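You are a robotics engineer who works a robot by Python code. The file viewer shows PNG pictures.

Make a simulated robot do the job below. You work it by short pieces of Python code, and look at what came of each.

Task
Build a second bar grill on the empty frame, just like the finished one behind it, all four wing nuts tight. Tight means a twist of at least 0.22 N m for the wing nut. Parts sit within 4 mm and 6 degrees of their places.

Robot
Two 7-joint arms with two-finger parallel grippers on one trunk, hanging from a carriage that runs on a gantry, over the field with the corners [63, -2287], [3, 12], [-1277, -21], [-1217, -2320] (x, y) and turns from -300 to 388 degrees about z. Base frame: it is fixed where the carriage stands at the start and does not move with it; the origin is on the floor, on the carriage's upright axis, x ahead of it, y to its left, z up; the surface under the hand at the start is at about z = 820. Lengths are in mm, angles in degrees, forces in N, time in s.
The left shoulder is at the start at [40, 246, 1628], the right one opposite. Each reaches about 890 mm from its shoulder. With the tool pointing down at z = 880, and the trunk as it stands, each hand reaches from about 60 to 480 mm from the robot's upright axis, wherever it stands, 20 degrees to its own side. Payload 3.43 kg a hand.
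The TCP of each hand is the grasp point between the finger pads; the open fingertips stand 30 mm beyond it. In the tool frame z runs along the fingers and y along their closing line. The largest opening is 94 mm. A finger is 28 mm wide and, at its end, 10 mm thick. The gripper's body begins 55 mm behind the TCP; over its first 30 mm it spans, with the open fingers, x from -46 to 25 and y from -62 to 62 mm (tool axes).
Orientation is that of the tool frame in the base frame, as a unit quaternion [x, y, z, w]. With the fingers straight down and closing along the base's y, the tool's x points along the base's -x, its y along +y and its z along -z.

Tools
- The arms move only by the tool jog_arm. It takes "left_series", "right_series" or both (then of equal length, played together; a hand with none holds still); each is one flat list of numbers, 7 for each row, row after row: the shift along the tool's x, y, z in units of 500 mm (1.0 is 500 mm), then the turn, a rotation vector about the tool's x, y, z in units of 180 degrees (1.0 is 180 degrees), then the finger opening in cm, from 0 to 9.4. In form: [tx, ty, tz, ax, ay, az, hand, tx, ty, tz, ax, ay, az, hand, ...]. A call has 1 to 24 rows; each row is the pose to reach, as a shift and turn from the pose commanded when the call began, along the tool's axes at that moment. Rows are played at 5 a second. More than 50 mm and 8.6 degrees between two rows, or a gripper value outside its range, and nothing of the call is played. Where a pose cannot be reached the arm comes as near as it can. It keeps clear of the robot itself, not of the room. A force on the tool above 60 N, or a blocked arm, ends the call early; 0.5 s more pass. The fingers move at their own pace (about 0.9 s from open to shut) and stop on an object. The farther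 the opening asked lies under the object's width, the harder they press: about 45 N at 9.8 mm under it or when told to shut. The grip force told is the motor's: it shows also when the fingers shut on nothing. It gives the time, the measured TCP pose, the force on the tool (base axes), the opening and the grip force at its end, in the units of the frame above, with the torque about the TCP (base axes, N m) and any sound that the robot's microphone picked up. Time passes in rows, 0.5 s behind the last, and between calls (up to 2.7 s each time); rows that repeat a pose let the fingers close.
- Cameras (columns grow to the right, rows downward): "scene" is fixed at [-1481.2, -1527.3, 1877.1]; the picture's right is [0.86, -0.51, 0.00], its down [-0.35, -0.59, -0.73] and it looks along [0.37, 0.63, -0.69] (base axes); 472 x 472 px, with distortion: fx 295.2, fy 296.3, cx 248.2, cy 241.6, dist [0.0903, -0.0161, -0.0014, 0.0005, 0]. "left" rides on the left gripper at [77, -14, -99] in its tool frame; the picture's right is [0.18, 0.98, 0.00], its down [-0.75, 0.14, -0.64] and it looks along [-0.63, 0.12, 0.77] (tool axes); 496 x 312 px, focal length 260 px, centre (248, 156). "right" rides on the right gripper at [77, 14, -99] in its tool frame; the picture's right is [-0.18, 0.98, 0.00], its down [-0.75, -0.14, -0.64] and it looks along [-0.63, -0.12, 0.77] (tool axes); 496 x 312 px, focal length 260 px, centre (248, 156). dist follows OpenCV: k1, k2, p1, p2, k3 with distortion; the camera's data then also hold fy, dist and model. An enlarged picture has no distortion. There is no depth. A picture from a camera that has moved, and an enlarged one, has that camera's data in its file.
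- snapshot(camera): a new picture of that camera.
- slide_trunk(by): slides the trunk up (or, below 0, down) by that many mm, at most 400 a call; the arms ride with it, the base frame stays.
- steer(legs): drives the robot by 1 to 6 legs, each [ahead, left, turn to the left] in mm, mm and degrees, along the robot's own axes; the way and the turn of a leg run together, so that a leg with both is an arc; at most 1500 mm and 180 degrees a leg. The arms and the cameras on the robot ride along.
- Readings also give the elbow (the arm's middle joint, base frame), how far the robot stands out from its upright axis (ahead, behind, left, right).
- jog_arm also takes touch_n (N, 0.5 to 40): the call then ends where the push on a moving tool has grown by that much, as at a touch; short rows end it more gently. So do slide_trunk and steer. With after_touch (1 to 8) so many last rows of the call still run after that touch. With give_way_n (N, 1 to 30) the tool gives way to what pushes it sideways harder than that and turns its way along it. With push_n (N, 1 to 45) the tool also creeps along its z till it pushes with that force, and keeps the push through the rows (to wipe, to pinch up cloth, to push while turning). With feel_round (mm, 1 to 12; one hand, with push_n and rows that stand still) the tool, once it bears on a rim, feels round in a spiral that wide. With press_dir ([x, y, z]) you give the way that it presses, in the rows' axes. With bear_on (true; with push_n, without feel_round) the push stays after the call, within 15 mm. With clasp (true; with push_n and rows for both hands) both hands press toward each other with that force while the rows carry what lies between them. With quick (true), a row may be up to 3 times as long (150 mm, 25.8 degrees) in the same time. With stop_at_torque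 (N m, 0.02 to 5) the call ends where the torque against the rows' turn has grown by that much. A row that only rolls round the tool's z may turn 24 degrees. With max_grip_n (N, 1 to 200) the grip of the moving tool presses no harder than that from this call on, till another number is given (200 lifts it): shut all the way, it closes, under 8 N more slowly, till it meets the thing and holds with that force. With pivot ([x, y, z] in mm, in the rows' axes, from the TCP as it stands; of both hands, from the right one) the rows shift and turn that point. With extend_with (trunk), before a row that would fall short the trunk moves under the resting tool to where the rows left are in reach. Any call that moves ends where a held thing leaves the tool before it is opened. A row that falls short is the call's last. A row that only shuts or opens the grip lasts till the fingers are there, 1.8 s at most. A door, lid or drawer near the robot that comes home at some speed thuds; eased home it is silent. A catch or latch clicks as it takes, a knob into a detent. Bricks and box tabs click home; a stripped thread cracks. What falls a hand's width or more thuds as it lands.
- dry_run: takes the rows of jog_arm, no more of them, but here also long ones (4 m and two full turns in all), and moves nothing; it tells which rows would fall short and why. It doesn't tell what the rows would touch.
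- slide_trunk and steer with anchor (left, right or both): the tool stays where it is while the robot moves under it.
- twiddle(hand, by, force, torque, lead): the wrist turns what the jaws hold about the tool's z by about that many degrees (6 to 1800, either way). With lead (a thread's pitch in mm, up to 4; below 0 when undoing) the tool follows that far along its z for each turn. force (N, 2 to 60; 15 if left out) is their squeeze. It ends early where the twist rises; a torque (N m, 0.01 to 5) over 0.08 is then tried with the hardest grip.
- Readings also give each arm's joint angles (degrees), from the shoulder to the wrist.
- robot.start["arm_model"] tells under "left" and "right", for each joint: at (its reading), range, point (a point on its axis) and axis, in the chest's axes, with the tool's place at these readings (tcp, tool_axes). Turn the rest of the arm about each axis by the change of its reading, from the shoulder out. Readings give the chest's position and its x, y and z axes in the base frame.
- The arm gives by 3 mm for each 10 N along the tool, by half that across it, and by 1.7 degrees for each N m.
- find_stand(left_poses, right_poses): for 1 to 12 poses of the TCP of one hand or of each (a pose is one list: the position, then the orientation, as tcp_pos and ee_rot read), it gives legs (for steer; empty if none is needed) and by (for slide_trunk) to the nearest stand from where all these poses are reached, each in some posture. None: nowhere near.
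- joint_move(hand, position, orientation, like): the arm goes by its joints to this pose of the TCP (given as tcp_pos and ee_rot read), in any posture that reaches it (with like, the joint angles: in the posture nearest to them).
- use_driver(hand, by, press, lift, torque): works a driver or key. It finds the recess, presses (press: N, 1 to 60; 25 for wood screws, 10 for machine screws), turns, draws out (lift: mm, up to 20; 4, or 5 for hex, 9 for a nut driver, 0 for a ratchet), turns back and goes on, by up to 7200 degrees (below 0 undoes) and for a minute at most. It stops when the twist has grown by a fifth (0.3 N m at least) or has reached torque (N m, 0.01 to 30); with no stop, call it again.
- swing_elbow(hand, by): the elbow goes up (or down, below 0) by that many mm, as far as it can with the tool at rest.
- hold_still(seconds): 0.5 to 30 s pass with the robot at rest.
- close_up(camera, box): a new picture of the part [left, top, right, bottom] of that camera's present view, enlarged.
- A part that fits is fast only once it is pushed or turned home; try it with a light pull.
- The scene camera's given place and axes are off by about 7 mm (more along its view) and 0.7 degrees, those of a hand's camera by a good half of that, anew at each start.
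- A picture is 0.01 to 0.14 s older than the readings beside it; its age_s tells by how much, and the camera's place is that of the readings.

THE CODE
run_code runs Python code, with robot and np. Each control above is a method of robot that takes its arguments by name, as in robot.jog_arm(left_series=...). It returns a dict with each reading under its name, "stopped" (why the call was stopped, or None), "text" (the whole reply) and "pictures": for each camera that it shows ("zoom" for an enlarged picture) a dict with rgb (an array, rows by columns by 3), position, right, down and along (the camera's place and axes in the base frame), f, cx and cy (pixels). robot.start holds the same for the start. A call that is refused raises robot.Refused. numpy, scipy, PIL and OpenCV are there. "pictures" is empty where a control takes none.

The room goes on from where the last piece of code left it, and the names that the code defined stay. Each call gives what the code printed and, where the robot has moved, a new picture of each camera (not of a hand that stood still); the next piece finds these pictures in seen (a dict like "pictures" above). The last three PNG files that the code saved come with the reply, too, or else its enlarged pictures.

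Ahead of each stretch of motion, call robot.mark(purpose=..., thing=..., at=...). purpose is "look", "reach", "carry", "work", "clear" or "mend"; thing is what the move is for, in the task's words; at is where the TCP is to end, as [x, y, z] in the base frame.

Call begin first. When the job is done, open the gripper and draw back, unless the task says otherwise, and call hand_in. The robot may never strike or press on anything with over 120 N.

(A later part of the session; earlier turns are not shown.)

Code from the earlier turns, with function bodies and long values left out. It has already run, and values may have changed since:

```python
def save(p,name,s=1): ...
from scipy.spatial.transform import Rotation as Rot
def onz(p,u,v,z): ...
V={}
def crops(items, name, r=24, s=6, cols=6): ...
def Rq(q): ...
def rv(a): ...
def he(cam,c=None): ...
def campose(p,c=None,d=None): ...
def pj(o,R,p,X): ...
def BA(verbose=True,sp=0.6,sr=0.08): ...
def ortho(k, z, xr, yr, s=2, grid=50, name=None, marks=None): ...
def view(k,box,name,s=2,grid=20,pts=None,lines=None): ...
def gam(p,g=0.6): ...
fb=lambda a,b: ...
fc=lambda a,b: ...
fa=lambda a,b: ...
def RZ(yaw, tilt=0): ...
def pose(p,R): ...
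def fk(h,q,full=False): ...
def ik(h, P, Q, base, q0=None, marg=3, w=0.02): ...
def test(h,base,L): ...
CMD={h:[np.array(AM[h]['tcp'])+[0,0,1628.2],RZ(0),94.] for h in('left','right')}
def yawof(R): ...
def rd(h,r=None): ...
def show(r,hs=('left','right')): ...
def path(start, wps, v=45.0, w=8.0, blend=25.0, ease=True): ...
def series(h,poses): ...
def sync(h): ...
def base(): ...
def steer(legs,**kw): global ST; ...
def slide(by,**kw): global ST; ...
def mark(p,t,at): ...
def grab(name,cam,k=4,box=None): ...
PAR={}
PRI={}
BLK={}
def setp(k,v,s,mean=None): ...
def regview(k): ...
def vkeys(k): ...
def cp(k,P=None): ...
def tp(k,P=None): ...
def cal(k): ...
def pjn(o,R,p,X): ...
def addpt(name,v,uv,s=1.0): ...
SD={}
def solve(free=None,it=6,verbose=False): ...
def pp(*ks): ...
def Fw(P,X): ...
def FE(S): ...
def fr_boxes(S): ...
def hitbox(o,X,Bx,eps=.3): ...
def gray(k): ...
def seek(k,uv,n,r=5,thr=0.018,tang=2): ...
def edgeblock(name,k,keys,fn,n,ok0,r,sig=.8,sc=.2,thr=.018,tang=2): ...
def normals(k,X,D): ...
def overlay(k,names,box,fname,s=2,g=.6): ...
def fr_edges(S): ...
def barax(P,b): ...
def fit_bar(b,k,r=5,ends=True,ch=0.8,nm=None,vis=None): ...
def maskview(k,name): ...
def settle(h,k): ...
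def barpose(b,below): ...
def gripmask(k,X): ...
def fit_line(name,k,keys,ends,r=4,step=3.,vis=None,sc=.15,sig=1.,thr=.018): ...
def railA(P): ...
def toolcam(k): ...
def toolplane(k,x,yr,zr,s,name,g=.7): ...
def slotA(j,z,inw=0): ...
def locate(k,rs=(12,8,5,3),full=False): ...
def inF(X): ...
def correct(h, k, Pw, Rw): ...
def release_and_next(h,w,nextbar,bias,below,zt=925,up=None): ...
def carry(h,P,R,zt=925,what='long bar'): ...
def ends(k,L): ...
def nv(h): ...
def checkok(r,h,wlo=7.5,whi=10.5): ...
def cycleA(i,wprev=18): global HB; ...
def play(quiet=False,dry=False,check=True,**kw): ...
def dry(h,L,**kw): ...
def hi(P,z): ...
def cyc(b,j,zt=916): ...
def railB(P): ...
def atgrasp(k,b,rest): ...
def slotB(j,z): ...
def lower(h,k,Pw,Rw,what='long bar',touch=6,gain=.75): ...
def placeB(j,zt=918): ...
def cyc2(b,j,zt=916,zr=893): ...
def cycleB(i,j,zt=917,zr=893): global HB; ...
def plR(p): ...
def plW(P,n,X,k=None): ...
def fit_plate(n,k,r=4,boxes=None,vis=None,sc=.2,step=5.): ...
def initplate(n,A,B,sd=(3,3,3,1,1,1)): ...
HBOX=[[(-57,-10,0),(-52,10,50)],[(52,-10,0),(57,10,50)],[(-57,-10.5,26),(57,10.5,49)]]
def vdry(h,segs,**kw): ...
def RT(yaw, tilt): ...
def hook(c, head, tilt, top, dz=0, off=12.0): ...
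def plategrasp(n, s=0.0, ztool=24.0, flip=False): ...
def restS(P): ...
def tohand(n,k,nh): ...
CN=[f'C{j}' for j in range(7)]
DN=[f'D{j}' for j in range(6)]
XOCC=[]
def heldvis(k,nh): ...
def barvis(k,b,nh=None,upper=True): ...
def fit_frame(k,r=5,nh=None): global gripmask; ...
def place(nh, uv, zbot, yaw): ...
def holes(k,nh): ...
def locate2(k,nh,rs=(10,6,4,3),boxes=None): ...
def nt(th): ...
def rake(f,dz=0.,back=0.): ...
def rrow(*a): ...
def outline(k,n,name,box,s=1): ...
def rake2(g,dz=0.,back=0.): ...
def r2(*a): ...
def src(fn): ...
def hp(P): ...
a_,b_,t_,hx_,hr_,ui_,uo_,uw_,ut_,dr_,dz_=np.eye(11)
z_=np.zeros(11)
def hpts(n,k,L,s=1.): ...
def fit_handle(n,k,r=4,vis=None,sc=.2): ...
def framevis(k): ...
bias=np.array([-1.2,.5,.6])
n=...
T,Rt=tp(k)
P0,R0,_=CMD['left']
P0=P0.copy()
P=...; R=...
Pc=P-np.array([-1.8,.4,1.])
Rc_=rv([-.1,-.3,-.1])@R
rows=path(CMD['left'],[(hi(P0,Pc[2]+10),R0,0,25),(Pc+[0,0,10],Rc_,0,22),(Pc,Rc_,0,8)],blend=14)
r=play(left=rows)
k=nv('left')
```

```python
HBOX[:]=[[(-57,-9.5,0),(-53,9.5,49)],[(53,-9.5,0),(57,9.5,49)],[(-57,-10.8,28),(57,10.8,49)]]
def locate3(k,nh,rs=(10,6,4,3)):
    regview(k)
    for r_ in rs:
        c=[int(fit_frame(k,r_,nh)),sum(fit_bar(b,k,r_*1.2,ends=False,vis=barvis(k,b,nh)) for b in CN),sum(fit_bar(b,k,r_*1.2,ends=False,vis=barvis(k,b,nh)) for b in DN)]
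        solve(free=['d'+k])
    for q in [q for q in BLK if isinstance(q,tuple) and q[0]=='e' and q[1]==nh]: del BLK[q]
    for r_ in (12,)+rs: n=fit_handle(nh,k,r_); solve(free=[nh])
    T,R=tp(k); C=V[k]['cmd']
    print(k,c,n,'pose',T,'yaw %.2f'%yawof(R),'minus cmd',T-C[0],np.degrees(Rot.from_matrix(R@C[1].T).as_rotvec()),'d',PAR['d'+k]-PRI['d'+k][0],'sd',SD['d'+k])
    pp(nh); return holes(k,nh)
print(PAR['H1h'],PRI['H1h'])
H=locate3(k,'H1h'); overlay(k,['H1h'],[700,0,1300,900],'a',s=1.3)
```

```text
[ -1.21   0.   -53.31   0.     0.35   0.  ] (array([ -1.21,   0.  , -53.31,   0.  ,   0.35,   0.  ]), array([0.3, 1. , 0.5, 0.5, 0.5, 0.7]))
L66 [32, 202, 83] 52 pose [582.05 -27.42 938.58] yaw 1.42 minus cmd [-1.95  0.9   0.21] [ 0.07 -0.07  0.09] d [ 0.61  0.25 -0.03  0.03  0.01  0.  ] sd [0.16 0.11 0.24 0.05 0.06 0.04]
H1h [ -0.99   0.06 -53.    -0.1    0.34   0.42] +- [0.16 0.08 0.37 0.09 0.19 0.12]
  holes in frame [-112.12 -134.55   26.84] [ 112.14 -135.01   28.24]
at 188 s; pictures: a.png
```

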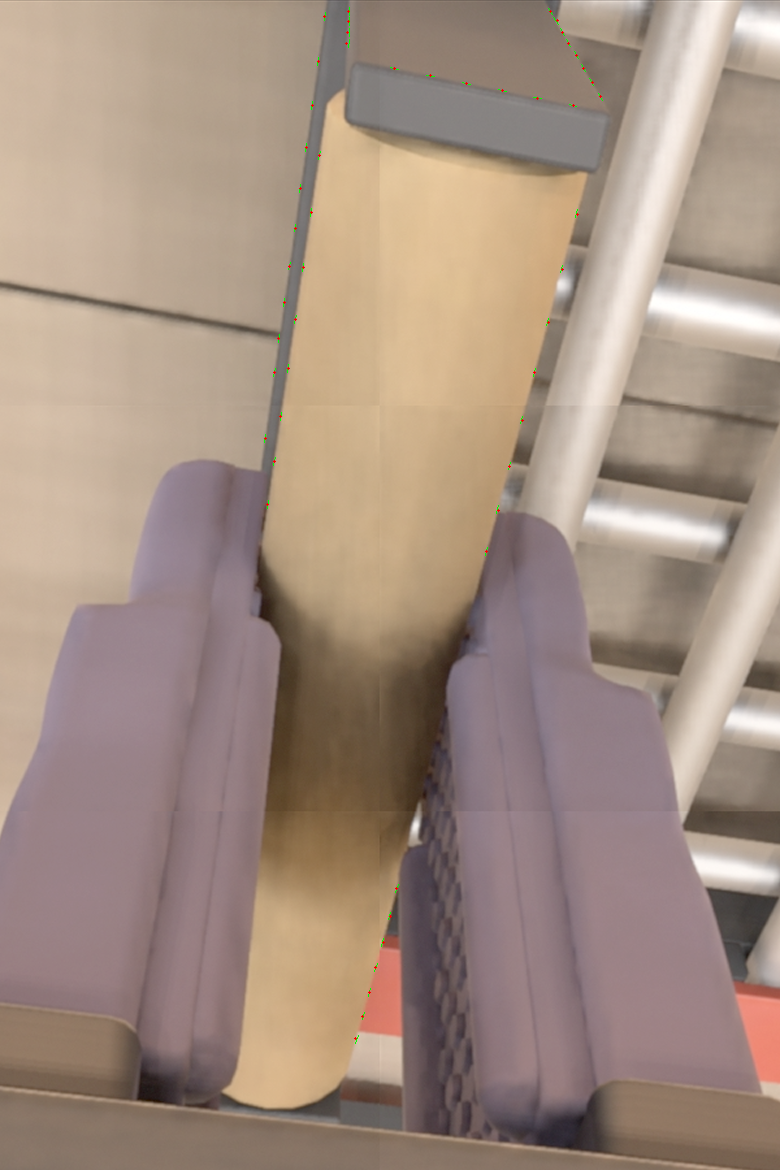

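```python
P0,R0,_=CMD['left']; P0=P0.copy(); dxy=np.array([0,-.3,0]); R1=rv([0,.2,0])@R0
rows=[(P0+dxy-[0,0,d],R1,0) for d in (2.5,4.5,6.5,8.5,11,15,19,22.5,24.5,25.2)]
mark('carry','handle',rows[-1][0])
r=play(left=rows,touch_n=3.5)
if r['stopped']: sync('left')
k=nv('left'); H=locate3(k,'H1h'); save(V[k],'a.png',0.6)
```

```text
t 190.8 stopped: stopped in row 10 (left hand): the force on the tool changed by as much as was asked; the commanded pose now lies on the row's line, as far along as the tool got
  left [582.  -27.4 915.7] yaw 1.38 d_cmd [-2.    1.21  2.54] [0.1  0.1  0.04] F [-0.2, 0.6, -2.5] T [-0.04, 0.01, 0.02] w 18.8 g 44.8 q [ -1.   1.  26.  94.  28. -94.   2.]
  | left joints allow a turn about the tool's z of: [260.0, -210.0] | stopped in row 10 (left hand): the force on the tool changed by as much as was asked; the commanded pose now lies on the row's line, as far along as the tool got
L67 [24, 197, 68] 51 pose [581.8  -27.11 915.17] yaw 1.36 minus cmd [-0.2   0.29 -0.53] [-0.05 -0.01 -0.02] d [ 0.64  0.4  -0.28 -0.04  0.05 -0.05] sd [0.15 0.1  0.22 0.05 0.06 0.04]
H1h [ -0.86   0.3  -53.    -0.02   0.     0.82] +- [0.16 0.09 0.37 0.1  0.2  0.13]
  holes in frame [-112.87 -134.54    4.79] [ 111.4  -134.92    3.47]
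at 191 s; pictures: scene, left, a.png
```

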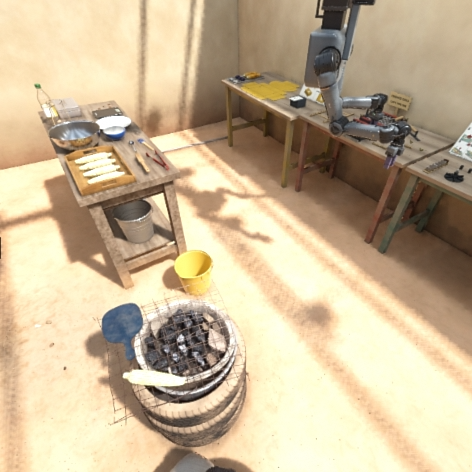

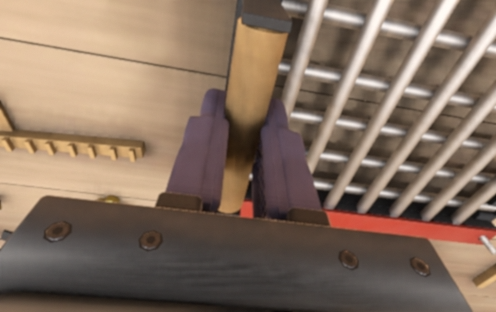

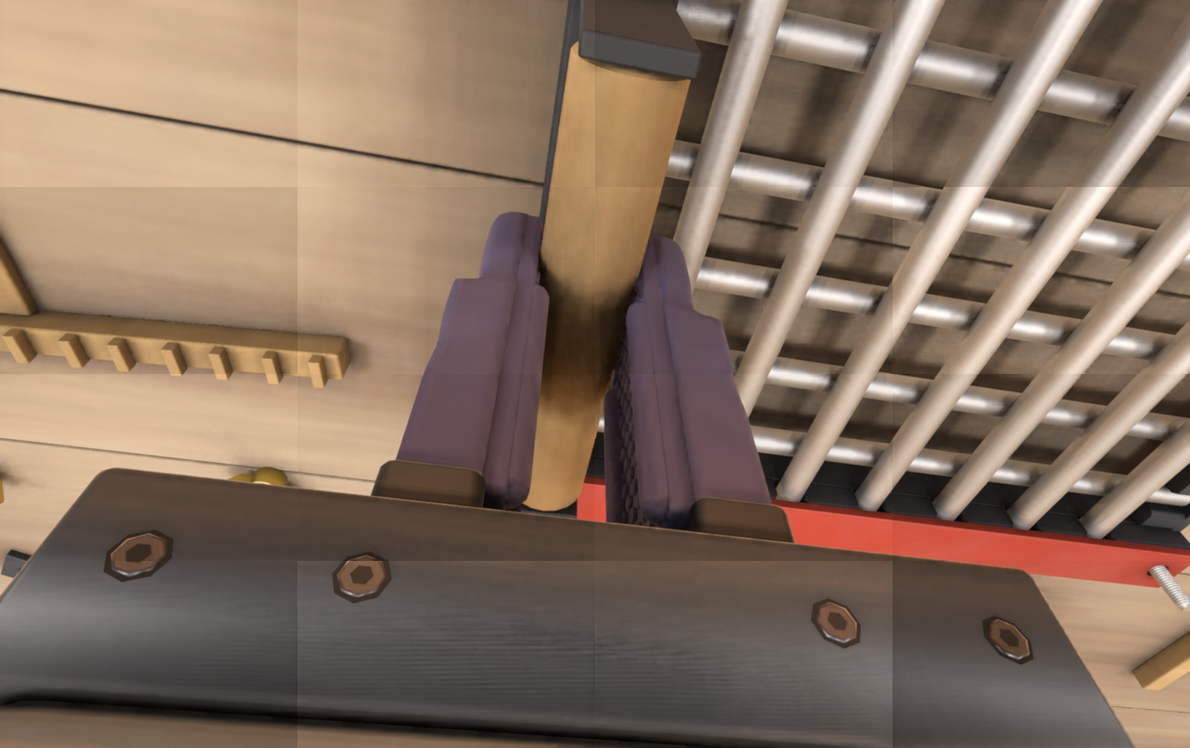

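```python
sp=robot.snapshot(camera='scene')['pictures']['scene']
for u,v in[(178,172),(80,207),(38,112),(115,100)]: print(onz(sp,u,v,800.).round())
L=[('H2',(898.1,-170.3,877),RZ(63.9)),('H2b',(898.1,-170.3,877),RZ(-116.1)),('H2up',(898.1,-170.3,960),RZ(63.9)),('left',(576,242,915),RZ(1.4)),('nutB',(795,-160,853),RZ(90)),('nutD',(719,-391,853),RZ(90)),('FL',(688,245,892),RZ(0)),('NR',(471,-31,892),RZ(0)),('NL',(464,240,892),RZ(0))]
for b in[(0,3,-90,1453.8),(0,3,-90,1380),(0,3,-90,1330),(2,-100,-80,1400)]: test('left',b,L)
```

```text
[-958.  327.  800.]
[-1619.   239.   800.]
[-1735.  2138.   800.]
[-996. 2110.  800.]
left (0, 3, -90, 1453.8)
  H2         err   50.0 q [ 15.  51.  71.  10.  -0. -53.  75.] elbow [ 530.  -95. 1275.]
  H2b        err   50.0 q [  15.   51.   71.   10.   -0.  -53. -105.] elbow [ 530.  -95. 1275.]
  H2up       err   20.4 q [ 19.  58.  68.  10.  -0. -65.  75.] elbow [ 548.  -99. 1309.]
  left       err    0.0 q [ -4.   5. 128.  86.  10. -92. -47.] elbow [ 300.    8. 1121.]
  nutB       err    0.0 q [ 10.  40.  73.  25.  -4. -66. 107.] elbow [ 486.  -87. 1218.]
  nutD       err   12.4 q [ 35.  37.  41.  10.  -0. -57. 127.] elbow [ 469. -204. 1257.]
  FL         err    0.0 q [-14.  21. 125.  58.   1. -83. -34.] elbow [ 390.   53. 1159.]
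  NR         err    0.0 q [  0. -20.  78. 108.  74. -86. -63.] elbow [ 159.  -45. 1125.]
  NL         err    0.0 q [  5.  -4. 140.  96.  11. -90. -60.] elbow [ 241.  -43. 1114.]
left (0, 3, -90, 1380)
  H2         err   23.3 q [ 18.  57.  68.  10.  -0. -64.  75.] elbow [ 546.  -98. 1232.]
  H2b        err   23.3 q [  18.   57.   68.   10.   -0.  -64. -105.] elbow [ 546.  -98. 1232.]
  H2up       err    0.8 q [ 24.  63.  64.  10.   0. -76.  75.] elbow [ 561. -101. 1268.]
  left       err    0.0 q [  -7.    4.  125.   96.   16. -104.  -49.] elbow [ 295.   24. 1049.]
  nutB       err    0.0 q [  8.  31.  75.  52.   3. -84. 100.] elbow [ 447.  -84. 1109.]
  nutD       err    0.0 q [ 27.  31.  46.  39.   1. -79. 126.] elbow [ 439. -182. 1140.]
  FL         err    0.0 q [-13.  19. 123.  72.   9. -95. -40.] elbow [ 384.   50. 1081.]
  NR         err    0.0 q [ -22.  -20.   59.  124.   59. -101.  -29.] elbow [ 155.   72. 1071.]
  NL         err    0.0 q [   2.   -7.  135.  108.   19. -102.  -63.] elbow [ 225.  -25. 1041.]
left (0, 3, -90, 1330)
  H2         err    8.9 q [ 21.  61.  66.  10.   0. -71.  75.] elbow [ 556. -100. 1204.]
  H2b        err    8.9 q [  21.   61.   66.   10.   -0.  -71. -105.] elbow [ 556. -100. 1204.]
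  H2up       err    0.0 q [ 19.  56.  68.  32.   5. -91.  71.] elbow [ 544. -101. 1178.]
  left       err    0.0 q [ -10.    4.  125.  102.   14. -112.  -47.] elbow [ 298.   36. 1002.]
  nutB       err    0.0 q [  8.  30.  74.  62.   5. -93.  98.] elbow [ 441.  -83. 1055.]
  nutD       err    0.0 q [ 25.  29.  46.  52.   3. -89. 124.] elbow [ 429. -176. 1079.]
  FL         err    0.0 q [ -15.   19.  121.   79.   12. -103.  -41.] elbow [ 384.   57. 1033.]
  NR         err    0.0 q [ -26.  -20.   60.  132.   47. -108.  -16.] elbow [ 156.   92. 1029.]
  NL         err    0.0 q [  -2.   -9.  132.  114.   22. -110.  -62.] elbow [217.  -3. 993.]
left (2, -100, -80, 1400)
  H2         err   20.4 q [ 24.  54.  61.  10.  -0. -63.  70.] elbow [ 551. -131. 1242.]
  H2b        err   20.4 q [  24.   54.   61.   10.   -0.  -63. -110.] elbow [ 551. -131. 1242.]
  H2up       err    0.0 q [ 24.  53.  62.  25.   2. -81.  68.] elbow [ 549. -132. 1238.]
  left       err    0.0 q [ -9.  10. 123.  86.  12. -99. -54.] elbow [ 323.  -14. 1078.]
  nutB       err    0.0 q [  9.  28.  71.  53.   2. -83.  95.] elbow [ 443. -121. 1120.]
  nutD       err    0.0 q [ 22.  22.  44.  51.   1. -82. 121.] elbow [ 419. -204. 1124.]
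  FL         err    0.0 q [-14.  26. 121.  59.   5. -89. -43.] elbow [ 406.   21. 1121.]
  NR         err    0.0 q [-18. -20.  64. 119.  67. -99. -52.] elbow [ 148.  -24. 1084.]
  NL         err    0.0 q [ -2.  -1. 133.  97.  15. -98. -68.] elbow [ 264.  -59. 1062.]
at 191 s; pictures: none, as the robot has not moved
```

```python
def Rh(yaw,roll): return rv([0,0,yaw])@rv([roll,0,0])@np.diag([-1.,1,-1])
def Lh(roll):
    R2=Rh(63.9,roll); R3=Rh(1.4,roll); d2=np.array([898.1,-170.3,862.8]); d3=np.array([576.3,242.3,899.6])
    print('tool z',R2[:,2])
    return [('H2',d2-R2[:,2]*14,R2),('H2up',d2-R2[:,2]*14+[0,0,60],R2),('left',d3-R3[:,2]*14,R3),('leftup',d3-R3[:,2]*14+[0,0,50],R3)]
L2=[('nutB',(795,-160,853),RZ(90)),('nutD',(719,-391,853),RZ(90)),('FL',(688,245,892),RZ(0)),('FR',(695,-25,892),RZ(0)),('NR',(471,-31,892),RZ(0)),('NL',(464,240,892),RZ(0))]
for b in[(3,-110,-68,1390),(4,-150,-65,1380)]: test('left',b,Lh(-14)+L2)
```

```text
tool z [ 0.22 -0.11 -0.97]
left (3, -110, -68, 1390)
  H2         err    0.0 q [ 31.  41.  51.  24.  -4. -60.  74.] elbow [ 520.  -97. 1193.]
  H2up       err    0.0 q [ 28.  35.  54.  45.   0. -75.  70.] elbow [ 497. -103. 1165.]
  left       err    0.0 q [  -2.   16.  116.   84.   15. -110.  -59.] elbow [ 347.   14. 1072.]
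  leftup     err   17.2 q [   1.   16.  120.   93.    0. -112.  -49.] elbow [ 354.   -3. 1071.]
  nutB       err    0.0 q [ 19.  26.  53.  51.   2. -83.  99.] elbow [ 446.  -95. 1118.]
  nutD       err    0.0 q [ 33.  19.  27.  42.   0. -79. 125.] elbow [ 434. -189. 1140.]
  FL         err    0.0 q [ -5.  25. 102.  68.   7. -93. -40.] elbow [ 390.   40. 1096.]
  FR         err    0.0 q [  2.   9.  70.  88.   7. -98.  -9.] elbow [ 334.  -46. 1061.]
  NR         err    0.0 q [-20. -20.  52. 123.  40. -97. -27.] elbow [ 124.   -1. 1077.]
  NL         err    0.0 q [  -1.   -5.  116.  104.   15. -100.  -63.] elbow [ 239.  -40. 1050.]
tool z [ 0.22 -0.11 -0.97]
left (4, -150, -65, 1380)
  H2         err    0.0 q [ 30.  38.  53.  31.  -3. -64.  70.] elbow [ 510. -114. 1170.]
  H2up       err    0.0 q [ 28.  34.  55.  48.   1. -77.  66.] elbow [ 494. -122. 1152.]
  left       err    0.0 q [  -4.   19.  115.   80.   14. -110.  -61.] elbow [ 355.    7. 1071.]
  leftup     err   19.1 q [  -0.   19.  119.   89.    0. -112.  -50.] elbow [ 361.   -9. 1069.]
  nutB       err    0.0 q [ 18.  25.  53.  55.   2. -85.  96.] elbow [ 441. -112. 1104.]
  nutD       err    0.0 q [ 29.  17.  28.  51.   1. -84. 122.] elbow [ 420. -198. 1113.]
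  FL         err    0.0 q [ -6.  28. 102.  64.   6. -92. -42.] elbow [ 398.   29. 1098.]
  FR         err    0.0 q [   3.   10.   70.   89.    7. -100.  -12.] elbow [ 337.  -67. 1053.]
  NR         err    0.0 q [-19. -20.  56. 124.  38. -99. -31.] elbow [ 122.  -37. 1066.]
  NL         err    0.0 q [  -3.   -1.  115.  101.   15. -102.  -65.] elbow [ 250.  -47. 1042.]
at 191 s; pictures: none, as the robot has not moved
```

```python
test('left',(3,-130,-70,1290),[('H2',(898.1,-170.3,877),RZ(63.9)),('H2pre',(868,-232,940),RZ(63.9)),('H2pre2',(780,-200,960),RZ(40))])
test('left',(3,-130,-70,1410),Lh(0)[2:]+[('mid',(700,50,997),RZ(30))]+L2)
test('left',(3,-110,-66,1410),Lh(0)[2:]+[('mid',(700,50,997),RZ(30))]+L2)
test('left',(3,-110,-66,1280),[('H2',(898.1,-170.3,877),RZ(63.9)),('H2pre',(868,-232,940),RZ(63.9))])
print(CMD['left'][0],base())
```

```text
left (3, -130, -70, 1290)
  H2         err    0.0 q [ 35.  47.  47.  30.   3. -86.  69.] elbow [ 543. -125. 1126.]
  H2pre      err    0.0 q [  33.   39.   43.   52.    4. -101.   74.] elbow [ 517. -149. 1093.]
  H2pre2     err   14.3 q [  17.   25.   54.   86.    0. -112.   52.] elbow [ 441. -126. 1013.]
tool z [ 0.  0. -1.]
left (3, -130, -70, 1410)
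  left       err    0.0 q [ -6.  11. 112.  86.  11. -98. -51.] elbow [ 318.  -10. 1085.]
  leftup     err    0.0 q [  -8.   11.  111.   92.   13. -106.  -52.] elbow [ 316.    1. 1088.]
  mid        err    0.0 q [  -1.   16.   83.   94.   10. -110.    8.] elbow [ 362.  -37. 1093.]
  nutB       err    0.0 q [ 16.  27.  58.  49.   1. -80.  97.] elbow [ 448. -112. 1136.]
  nutD       err    0.0 q [ 28.  20.  32.  44.   0. -78. 123.] elbow [ 428. -201. 1146.]
  FL         err    0.0 q [ -8.  27. 108.  59.   5. -88. -41.] elbow [ 402.   28. 1127.]
  FR         err    0.0 q [  2.  10.  76.  85.   7. -95. -12.] elbow [ 336.  -71. 1082.]
  NR         err    0.0 q [-17. -20.  58. 118.  55. -95. -45.] elbow [ 136.  -41. 1092.]
  NL         err    0.0 q [ -1.  -1. 122.  97.  13. -97. -65.] elbow [ 258.  -56. 1071.]
tool z [ 0.  0. -1.]
left (3, -110, -66, 1410)
  left       err    0.0 q [ -4.   8. 104.  91.  11. -99. -47.] elbow [ 301.   10. 1079.]
  leftup     err    0.0 q [  -6.    8.  103.   97.   13. -107.  -48.] elbow [ 300.   21. 1081.]
  mid        err    0.0 q [   1.   15.   74.   96.    9. -111.   13.] elbow [ 357.  -11. 1091.]
  nutB       err    0.0 q [ 21.  27.  49.  45.   1. -78. 101.] elbow [ 454.  -90. 1146.]
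  nutD       err    0.0 q [ 38.  20.  23.  30.  -1. -73. 127.] elbow [ 448. -194. 1181.]
  FL         err    0.0 q [ -4.  24.  99.  65.   5. -90. -38.] elbow [ 388.   45. 1115.]
  FR         err    0.0 q [  3.   9.  67.  85.   6. -95.  -7.] elbow [ 333.  -41. 1082.]
  NR         err    0.0 q [-19. -20.  51. 120.  40. -94. -28.] elbow [ 124.   -6. 1094.]
  NL         err    0.0 q [  1.  -6. 114. 102.  13. -97. -61.] elbow [ 237.  -40. 1070.]
left (3, -110, -66, 1280)
  H2         err    0.0 q [ 46.  46.  35.  22.   1. -83.  73.] elbow [ 549. -105. 1141.]
  H2pre      err    0.0 q [ 41.  37.  34.  46.   4. -99.  78.] elbow [ 521. -130. 1101.]
[582.  -27.4 915.7] (0.5, 3.0, -54.3, 1453.9)
at 191 s; pictures: none, as the robot has not moved
```

```python
P0,R0,_=CMD['left']; P0=P0.copy()
mark('clear','handle',hi(P0,975))
r=play(left=[(P0,R0,34)]+path([P0,R0,34],[(hi(P0,975),R0,40)],v=25))
k=nv('left'); 
initplate('H3',Fw(PAR,[-112.1,-135.15,6.35]),Fw(PAR,[112.1,-135.15,6.35]),sd=(2,2,3,1,2,2))
XOCC.append([(-123,-146.2,3),(123,-124.2,6.4)]); XOCC.append([(-57,-145.5,6),(57,-124.8,55.5)])
locate2(k,None)
for r_ in (8,5,3): n=fit_handle('H3',k,r_); solve(free=['H3'])
pp('H3'); print(n,inF(plW(PAR,'H3',[[-112.1,0,-3.18],[112.1,0,-3.18]]))); save(V[k],'a.png',.6)
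```

```text
t 192.7 stopped: None
  left [581.7 -28.7 974. ] yaw 1.26 d_cmd [-0.3 -1.3 -1. ] [ 0.   -0.23 -0.11] F [0.0, -0.8, -0.3] T [0.0, 0.01, 0.0] w 39.9 g 0.0 q [  -3.    6.   22.  102.   28. -104.    6.]
  | left joints allow a turn about the tool's z of: [0.0, -190.0]
H3 [583.09 -27.89 861.21   1.43  -0.     0.  ] 224.20000000000002
L68 [49, 238, 95] pose [581.5  -28.39 973.96] yaw 1.32 minus cmd [-0.5  -0.99 -1.04] [ 0.03 -0.23 -0.06] d [ 0.28  0.44 -0.19  0.05  0.04 -0.  ] sd [0.19 0.11 0.23 0.04 0.06 0.04]
H3 [581.04 -27.76 862.18   1.16  -1.2    0.12] +- [0.61 0.19 0.67 0.09 0.2  0.29]
77 [[-114.05 -134.42    1.79]
 [ 110.1  -135.5     6.48]]
at 193 s; pictures: scene, left, a.png
```

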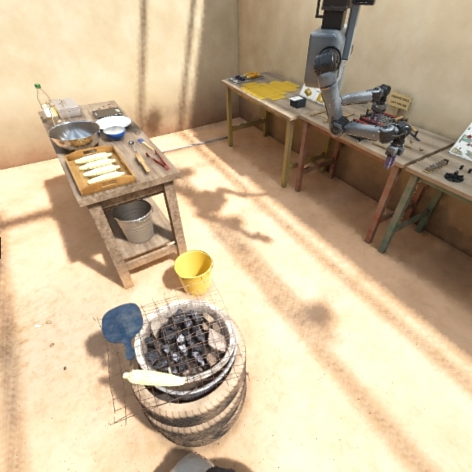

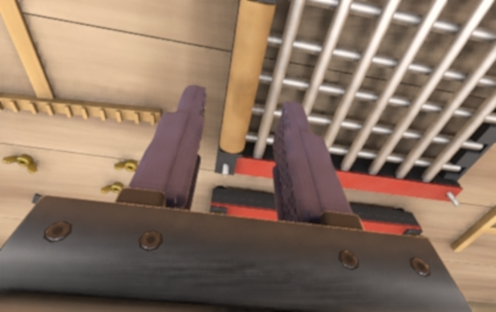

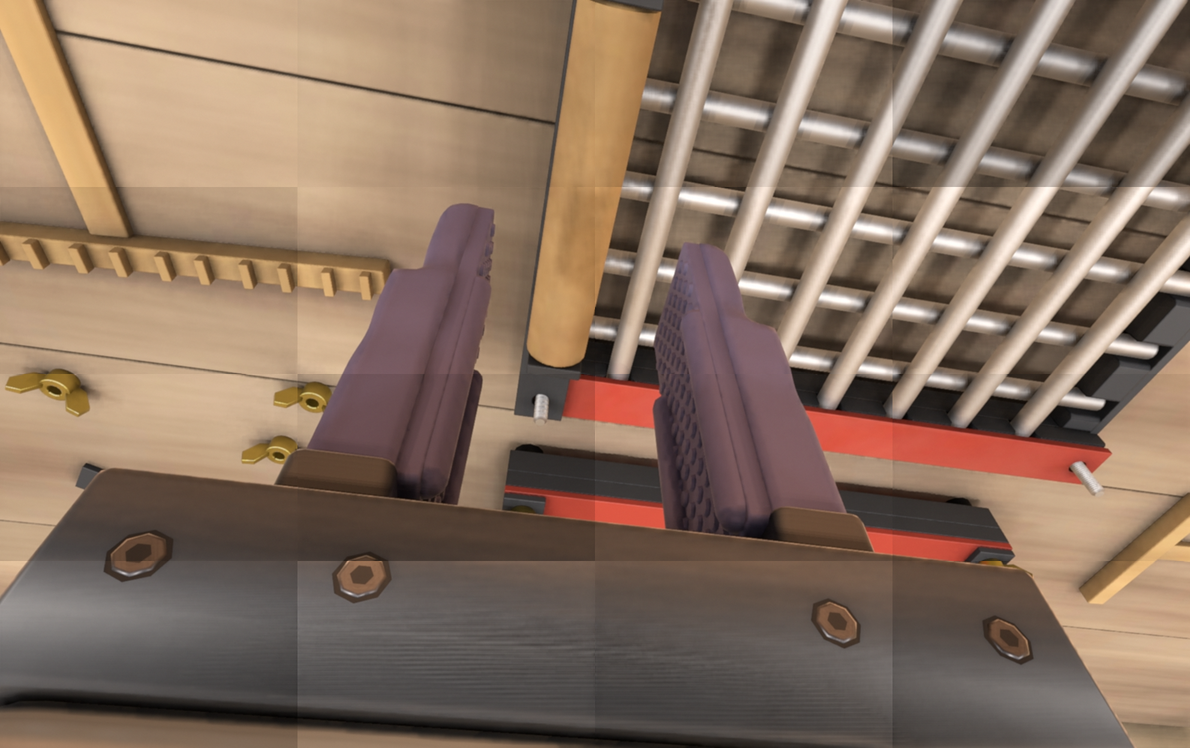

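```python
overlay(k,['H3'],[800,500,1100,800],'a',s=3)
initplate('H3',Fw(PAR,[-112.1,-135.15,6.35]),Fw(PAR,[112.1,-135.15,6.35]),sd=(1,1,.05,1,.02,.02))
for r_ in (5,3): n=fit_handle('H3',k,r_); solve(free=['H3'],verbose=True)
pp('H3'); overlay(k,['H3'],[800,500,1100,800],'b',s=3)
```

```text
H3 [583.09 -27.89 861.21   1.43  -0.     0.  ] 224.20000000000002
cost 6.9 n 15 last step 0.009
cost 6.9 n 16 last step 0.005
H3 [584.12 -27.72 861.22   1.24  -0.     0.  ] +- [0.19 0.05 0.05 0.05 0.02 0.02]
at 193 s; pictures: a.png, b.png
```

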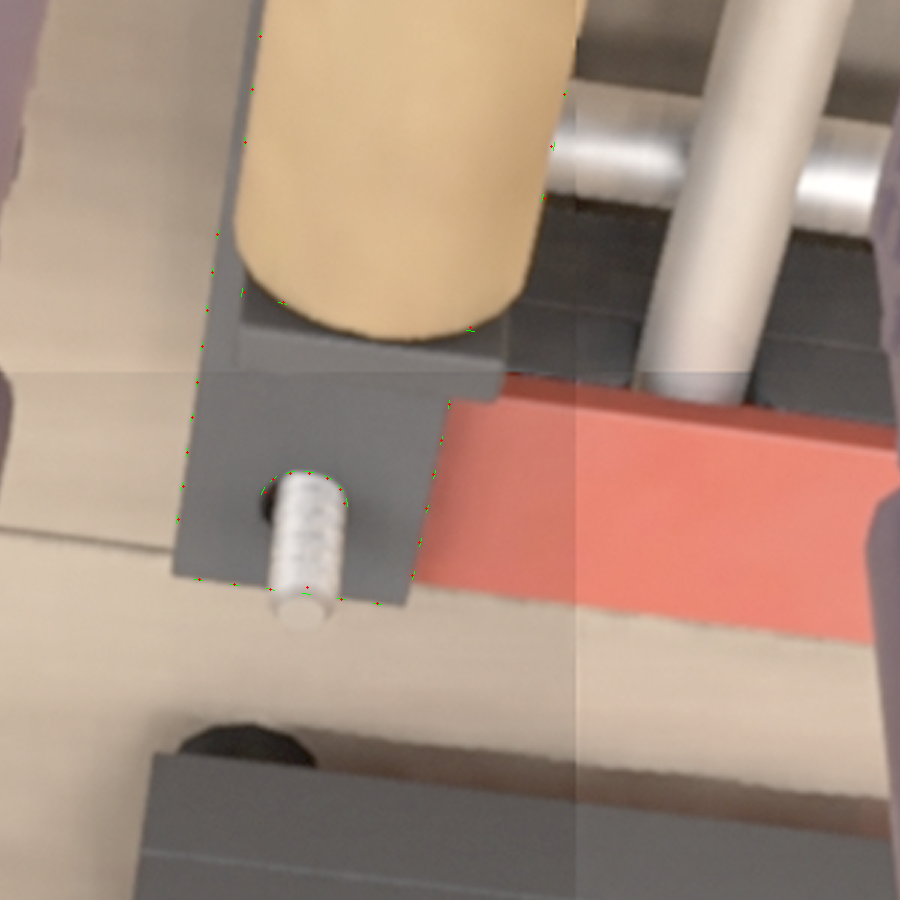

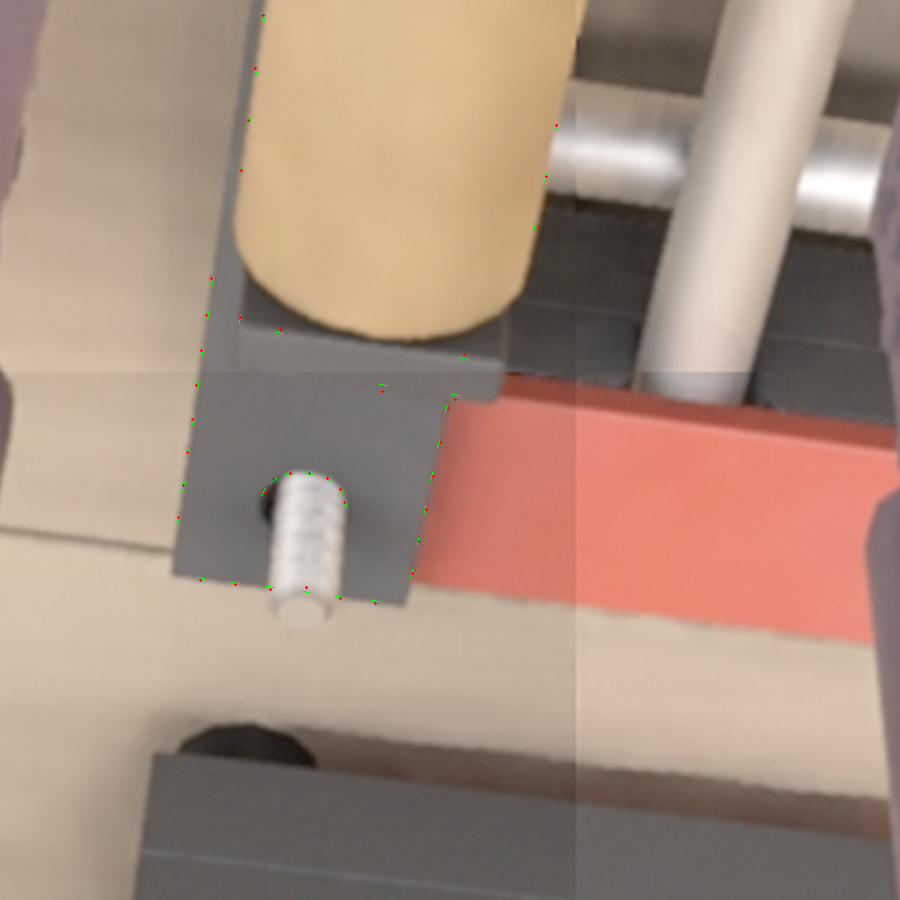

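```python
def leg(x,y,h):
    b=base(); th=np.radians(h-b[2]); m=np.radians((h+b[2])/2); d=np.array([x-b[0],y-b[1]])
    f=1 if abs(th)<1e-6 else (th/2)/np.sin(th/2)
    return [float(f*(d[0]*np.cos(m)+d[1]*np.sin(m))),float(f*(-d[0]*np.sin(m)+d[1]*np.cos(m))),float(h-b[2])]
lg=leg(-.5,-120,-68); print(lg)
mark('reach','handle',[898,-170,877])
r=steer([lg])
```

```text
[107.55574388461308, -60.28153967678408, -13.700000000000003]
t 194.4 stopped: None
  left [ 557.2 -284.5  973.8] yaw -12.17 d_cmd [0. 0. 0.] [0. 0. 0.] F [0.1, 0.0, 0.7] T [0.0, 0.0, 0.0] w 39.9 g 0.1 q [  -3.    6.   22.  103.   28. -104.    6.]
  right [ -67.1 -706.9 1007.5] yaw -95.27 d_cmd [0. 0. 0.] [0. 0. 0.] F [0.1, -0.4, -0.7] T [-0.01, -0.03, -0.02] w 36.4 g 0.0 q [  19.   -6.   21.   86.  -44. -107.   52.]
(-0.7, -123.9, -67.6, 1455.8) [0.0, -122.8, 1455.8] [[0.3826, -0.9239, -0.0002], [0.9239, 0.3826, 0.0001], [-0.0001, -0.0002, 1.0]]
at 194 s; pictures: scene, right, left
```

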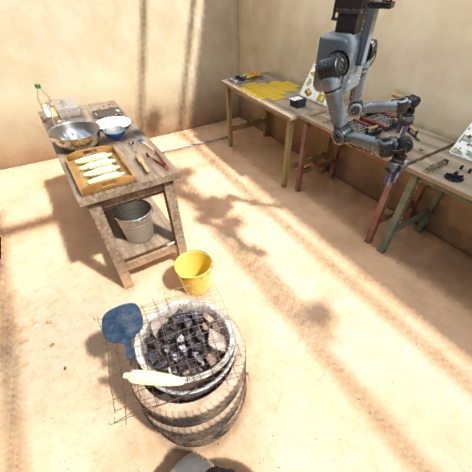

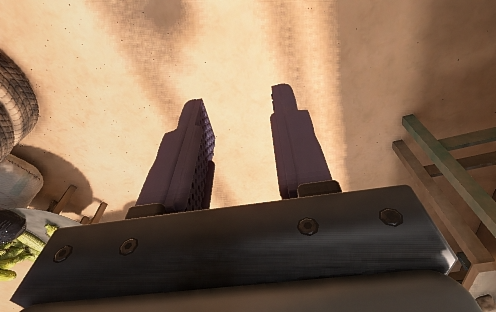

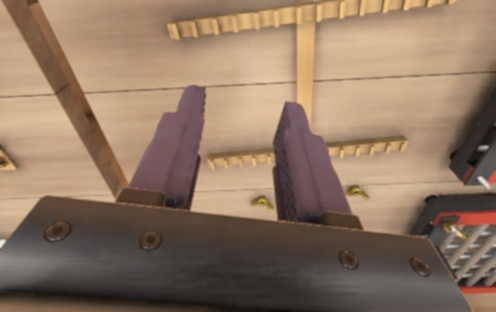

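```python
k69=nv('left')
d=np.array([np.cos(np.radians(63.9)),np.sin(np.radians(63.9)),0]); A=np.array([898.1,-170.3,1096])-86*d
rows=path(CMD['left'],[(np.array([730,-270,1030.]),RZ(30),40),(A,RZ(63.9),40)],v=45,w=8.3,blend=60)
play(left=rows,dry=True)
vdry('left',[((-67.6,1300),[(hi(A,940),RZ(63.9)),((896,-174,900),RZ(63.9)),((898.1,-170.3,877),RZ(63.9))])])
```

```text
11 rows: every row is in reach
3 every row is in reach
at 194 s; pictures: scene, 1424_zoom.png, 1425_zoom.png, 1426_zoom.png
```

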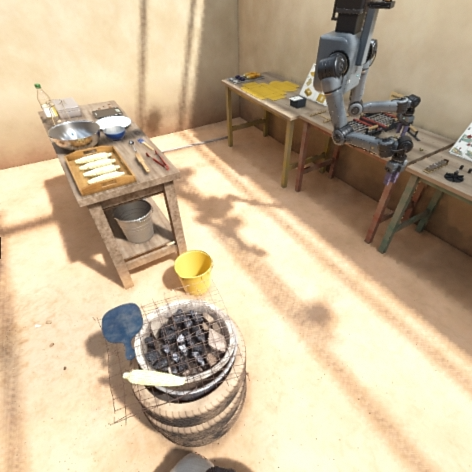

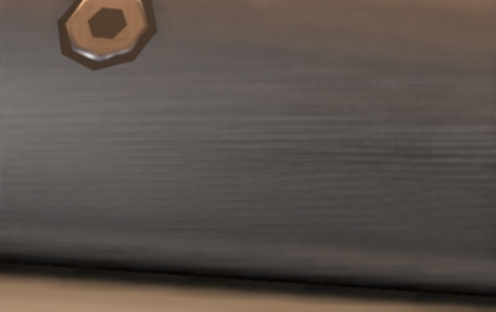

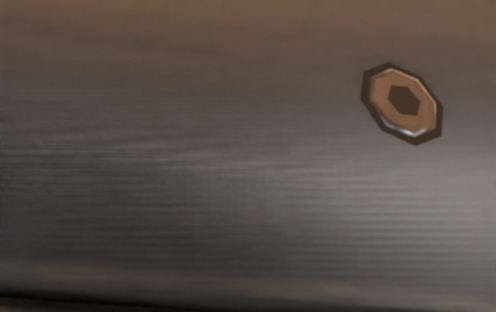

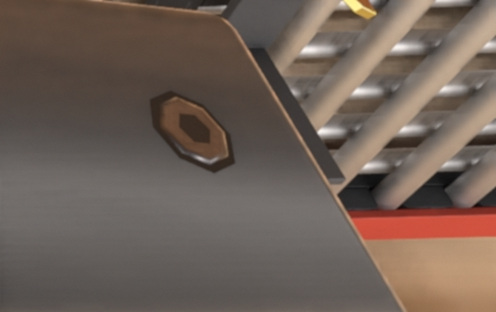

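```python
r=play(left=rows); assert not r['stopped']
k70=nv('left')
r=slide(-156)
k=nv('left'); save(V[k],'a.png',.6); save(V[k70],'b.png',.6)
```

```text
t 197.2 stopped: None
  left [ 859.3 -248.7 1097.2] yaw 64.17 d_cmd [-0.97 -1.17  1.2 ] [-0.06  0.1   0.27] F [-0.3, -0.2, 0.3] T [-0.01, 0.04, -0.01] w 39.9 g 0.0 q [ 44.  38.  28.  39.  38. -96.  48.]
  | left joints allow a turn about the tool's z of: [310.0, -140.0]
t 199.6 stopped: None
  left [ 860.4 -250.1  942. ] yaw 64.01 d_cmd [ 0.13 -2.57  2.  ] [0.04 0.16 0.11] F [0.4, -0.9, -0.6] T [-0.02, 0.01, 0.0] w 39.9 g 0.0 q [ 44.  38.  28.  39.  38. -96.  48.]
  right [ -66.2 -707.6  852. ] yaw -95.35 d_cmd [ 0.9 -0.7  0.5] [ 0.    0.   -0.08] F [0.4, 0.7, -0.8] T [0.0, 0.0, 0.03] w 36.4 g 0.1 q [  19.   -6.   21.   86.  -44. -107.   52.]
(-0.7, -124.3, -67.6, 1299.0)
at 200 s; pictures: scene, right, left, a.png, b.png
```

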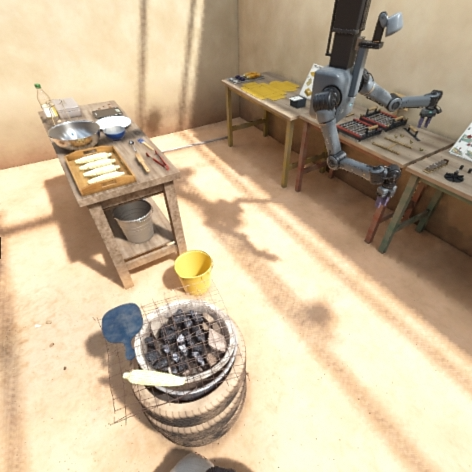

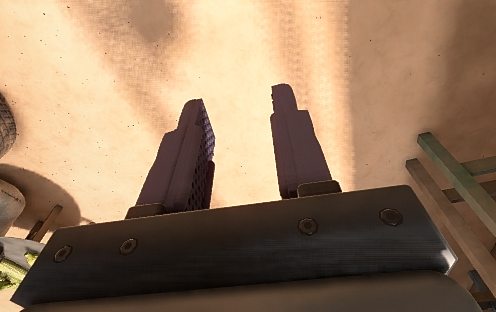

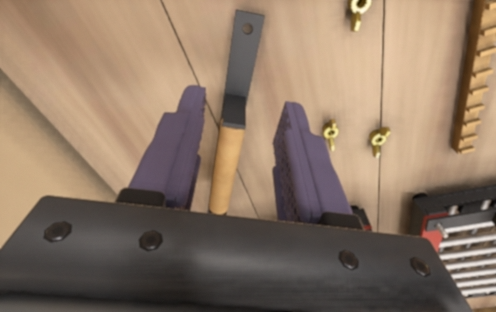

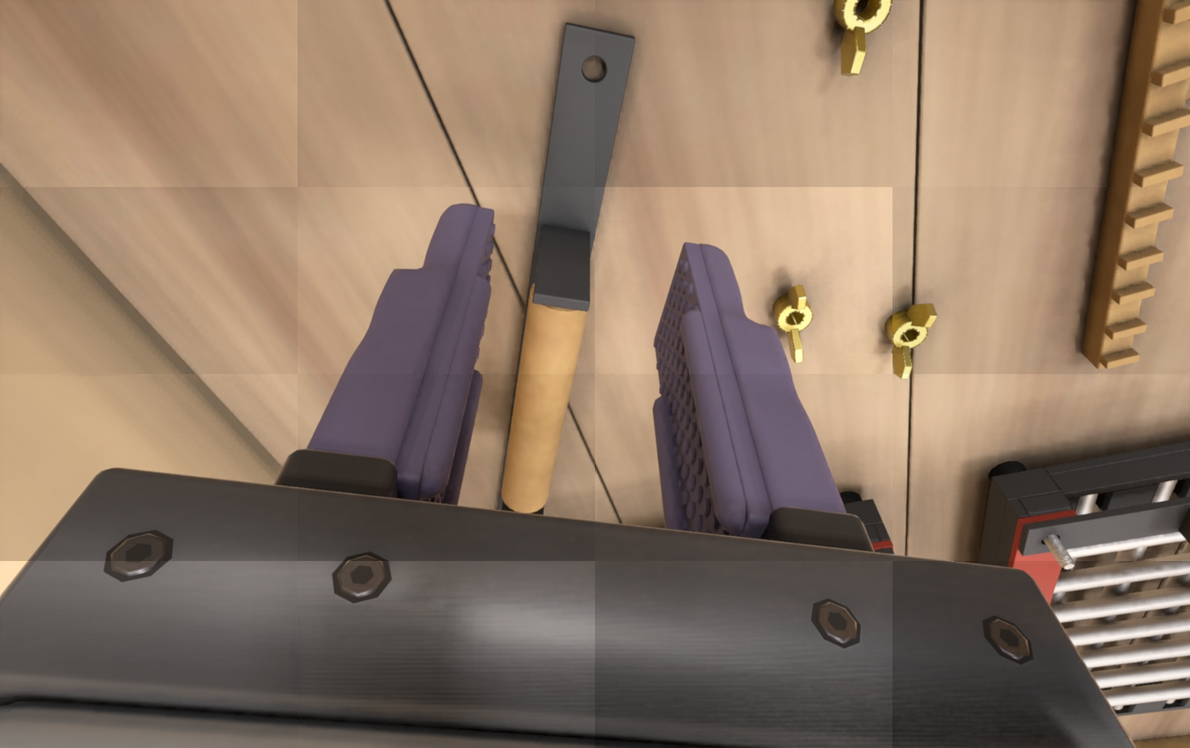

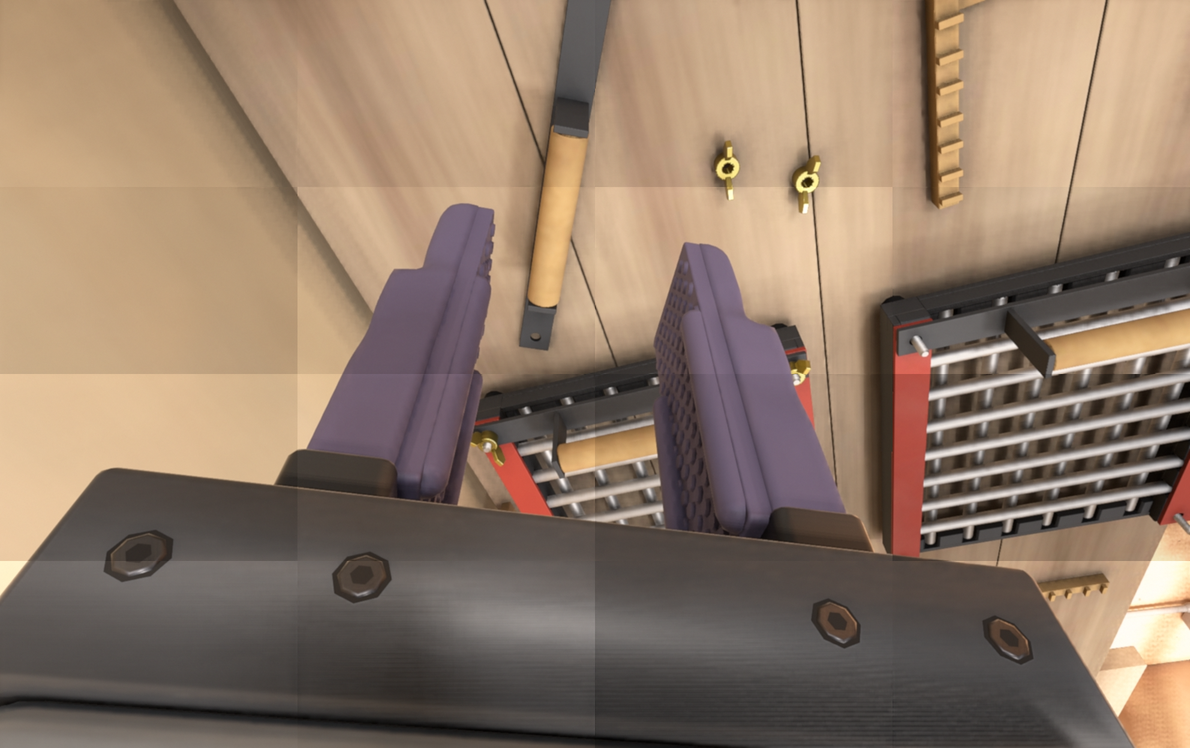

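```python
k71=k
locate2(k70,None); locate2(k71,None)
setp('H2',[898.1,-170.3,824.4,63.9,0,0],[5,5,.7,3,.15,.15])
for r_ in(16,10,6,3):
    n=[fit_handle('H2',kk,r_) for kk in(k70,k71)]; solve(free=['H2','d'+k70,'d'+k71])
print(n); pp('H2'); T,Rt=tp(k71); print(T,yawof(Rt),T-CMD['left'][0])
overlay(k71,['H2'],[760,0,1100,880],'a',s=1.3)
g=grab('S200','scene'); save(g,'b.png',1)
```

```text
L70 [228, 270, 51] pose [ 859.58 -249.58 1098.37] yaw 64.12 minus cmd [-0.68 -2.05  2.37] [-0.    0.12  0.22] d [ 0.12 -0.41  0.05  0.02 -0.   -0.06] sd [0.28 0.24 0.34 0.03 0.04 0.03]
L71 [62, 69, 0] pose [ 859.98 -249.88  941.86] yaw 64.07 minus cmd [-0.29 -2.35  1.86] [-0.02  0.15  0.18] d [-0.2   0.02  0.1   0.01  0.    0.03] sd [0.29 0.31 0.31 0.05 0.07 0.05]
[141, 125]
H2 [ 899.52 -170.95  824.39   63.76   -0.2     0.06] +- [0.17 0.24 0.35 0.05 0.1  0.1 ]
[ 860.15 -249.97  942.09] 64.08841397818514 [-0.11 -2.44  2.09]
at 200 s; pictures: a.png, b.png
```

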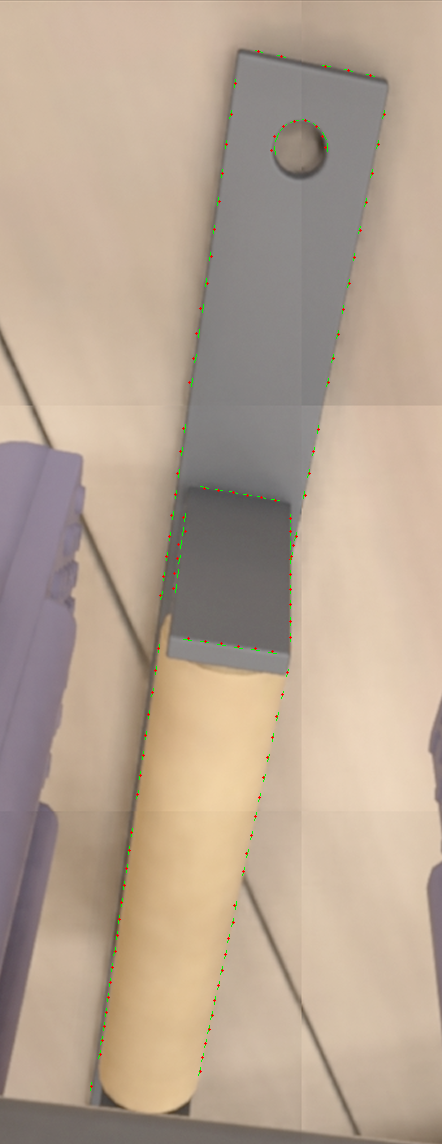

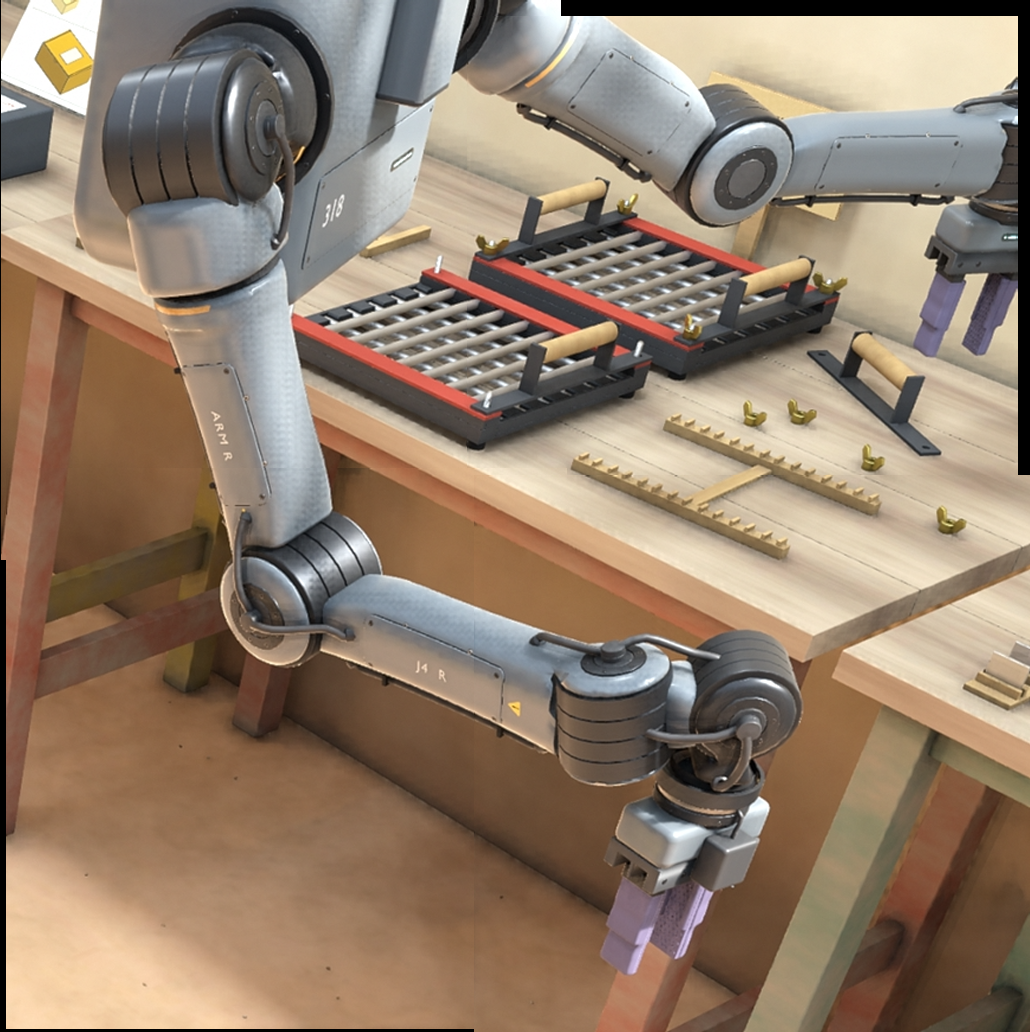

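```python
P,R=plategrasp('H2',0,52.5,flip=True); P[:2]=PAR['H2'][:2]; R=RZ(PAR['H2'][3]-.15); print(P,yawof(R))
bias=np.array([-.5,-2.3,1.9]); Pc=P-bias
mark('reach','handle',P)
rows=path(CMD['left'],[(Pc-4*d+[0,0,24],R,36),(Pc,R,34,12)],v=35,blend=18)
r=play(left=rows)
k=nv('left'); regview(k)
for r_ in(12,8,5,3): n=fit_handle('H2',k,r_); solve(free=['H2','d'+k])
print(n); pp('H2'); T,Rt=tp(k); print(T,yawof(Rt)); tohand('H2',k,'H2h'); overlay(k,['H2'],[500,0,1400,900],'a',s=1)
```

```text
[ 899.52 -170.95  876.89] 63.60859251545576
Traceback (most recent call last):
  File "code102", line 6, in <module>
    r=play(left=rows)
  File "code41", line 9, in play
    assert t.strip().startswith('every row is in reach'),t
           ~~~~~~~~~~~~~~~~~~~~^^^^^^^^^^^^^^^^^^^^^^^^^
AssertionError: left hand would fall short: row 6 (row 6: the arm is stretched; short by 5.0 mm and 0.0 degrees; the last pose is in reach with the trunk moved by -50.0 mm; with extend_with the robot looks for a place from which the rows are in reach)
at 200 s; pictures: scene
```

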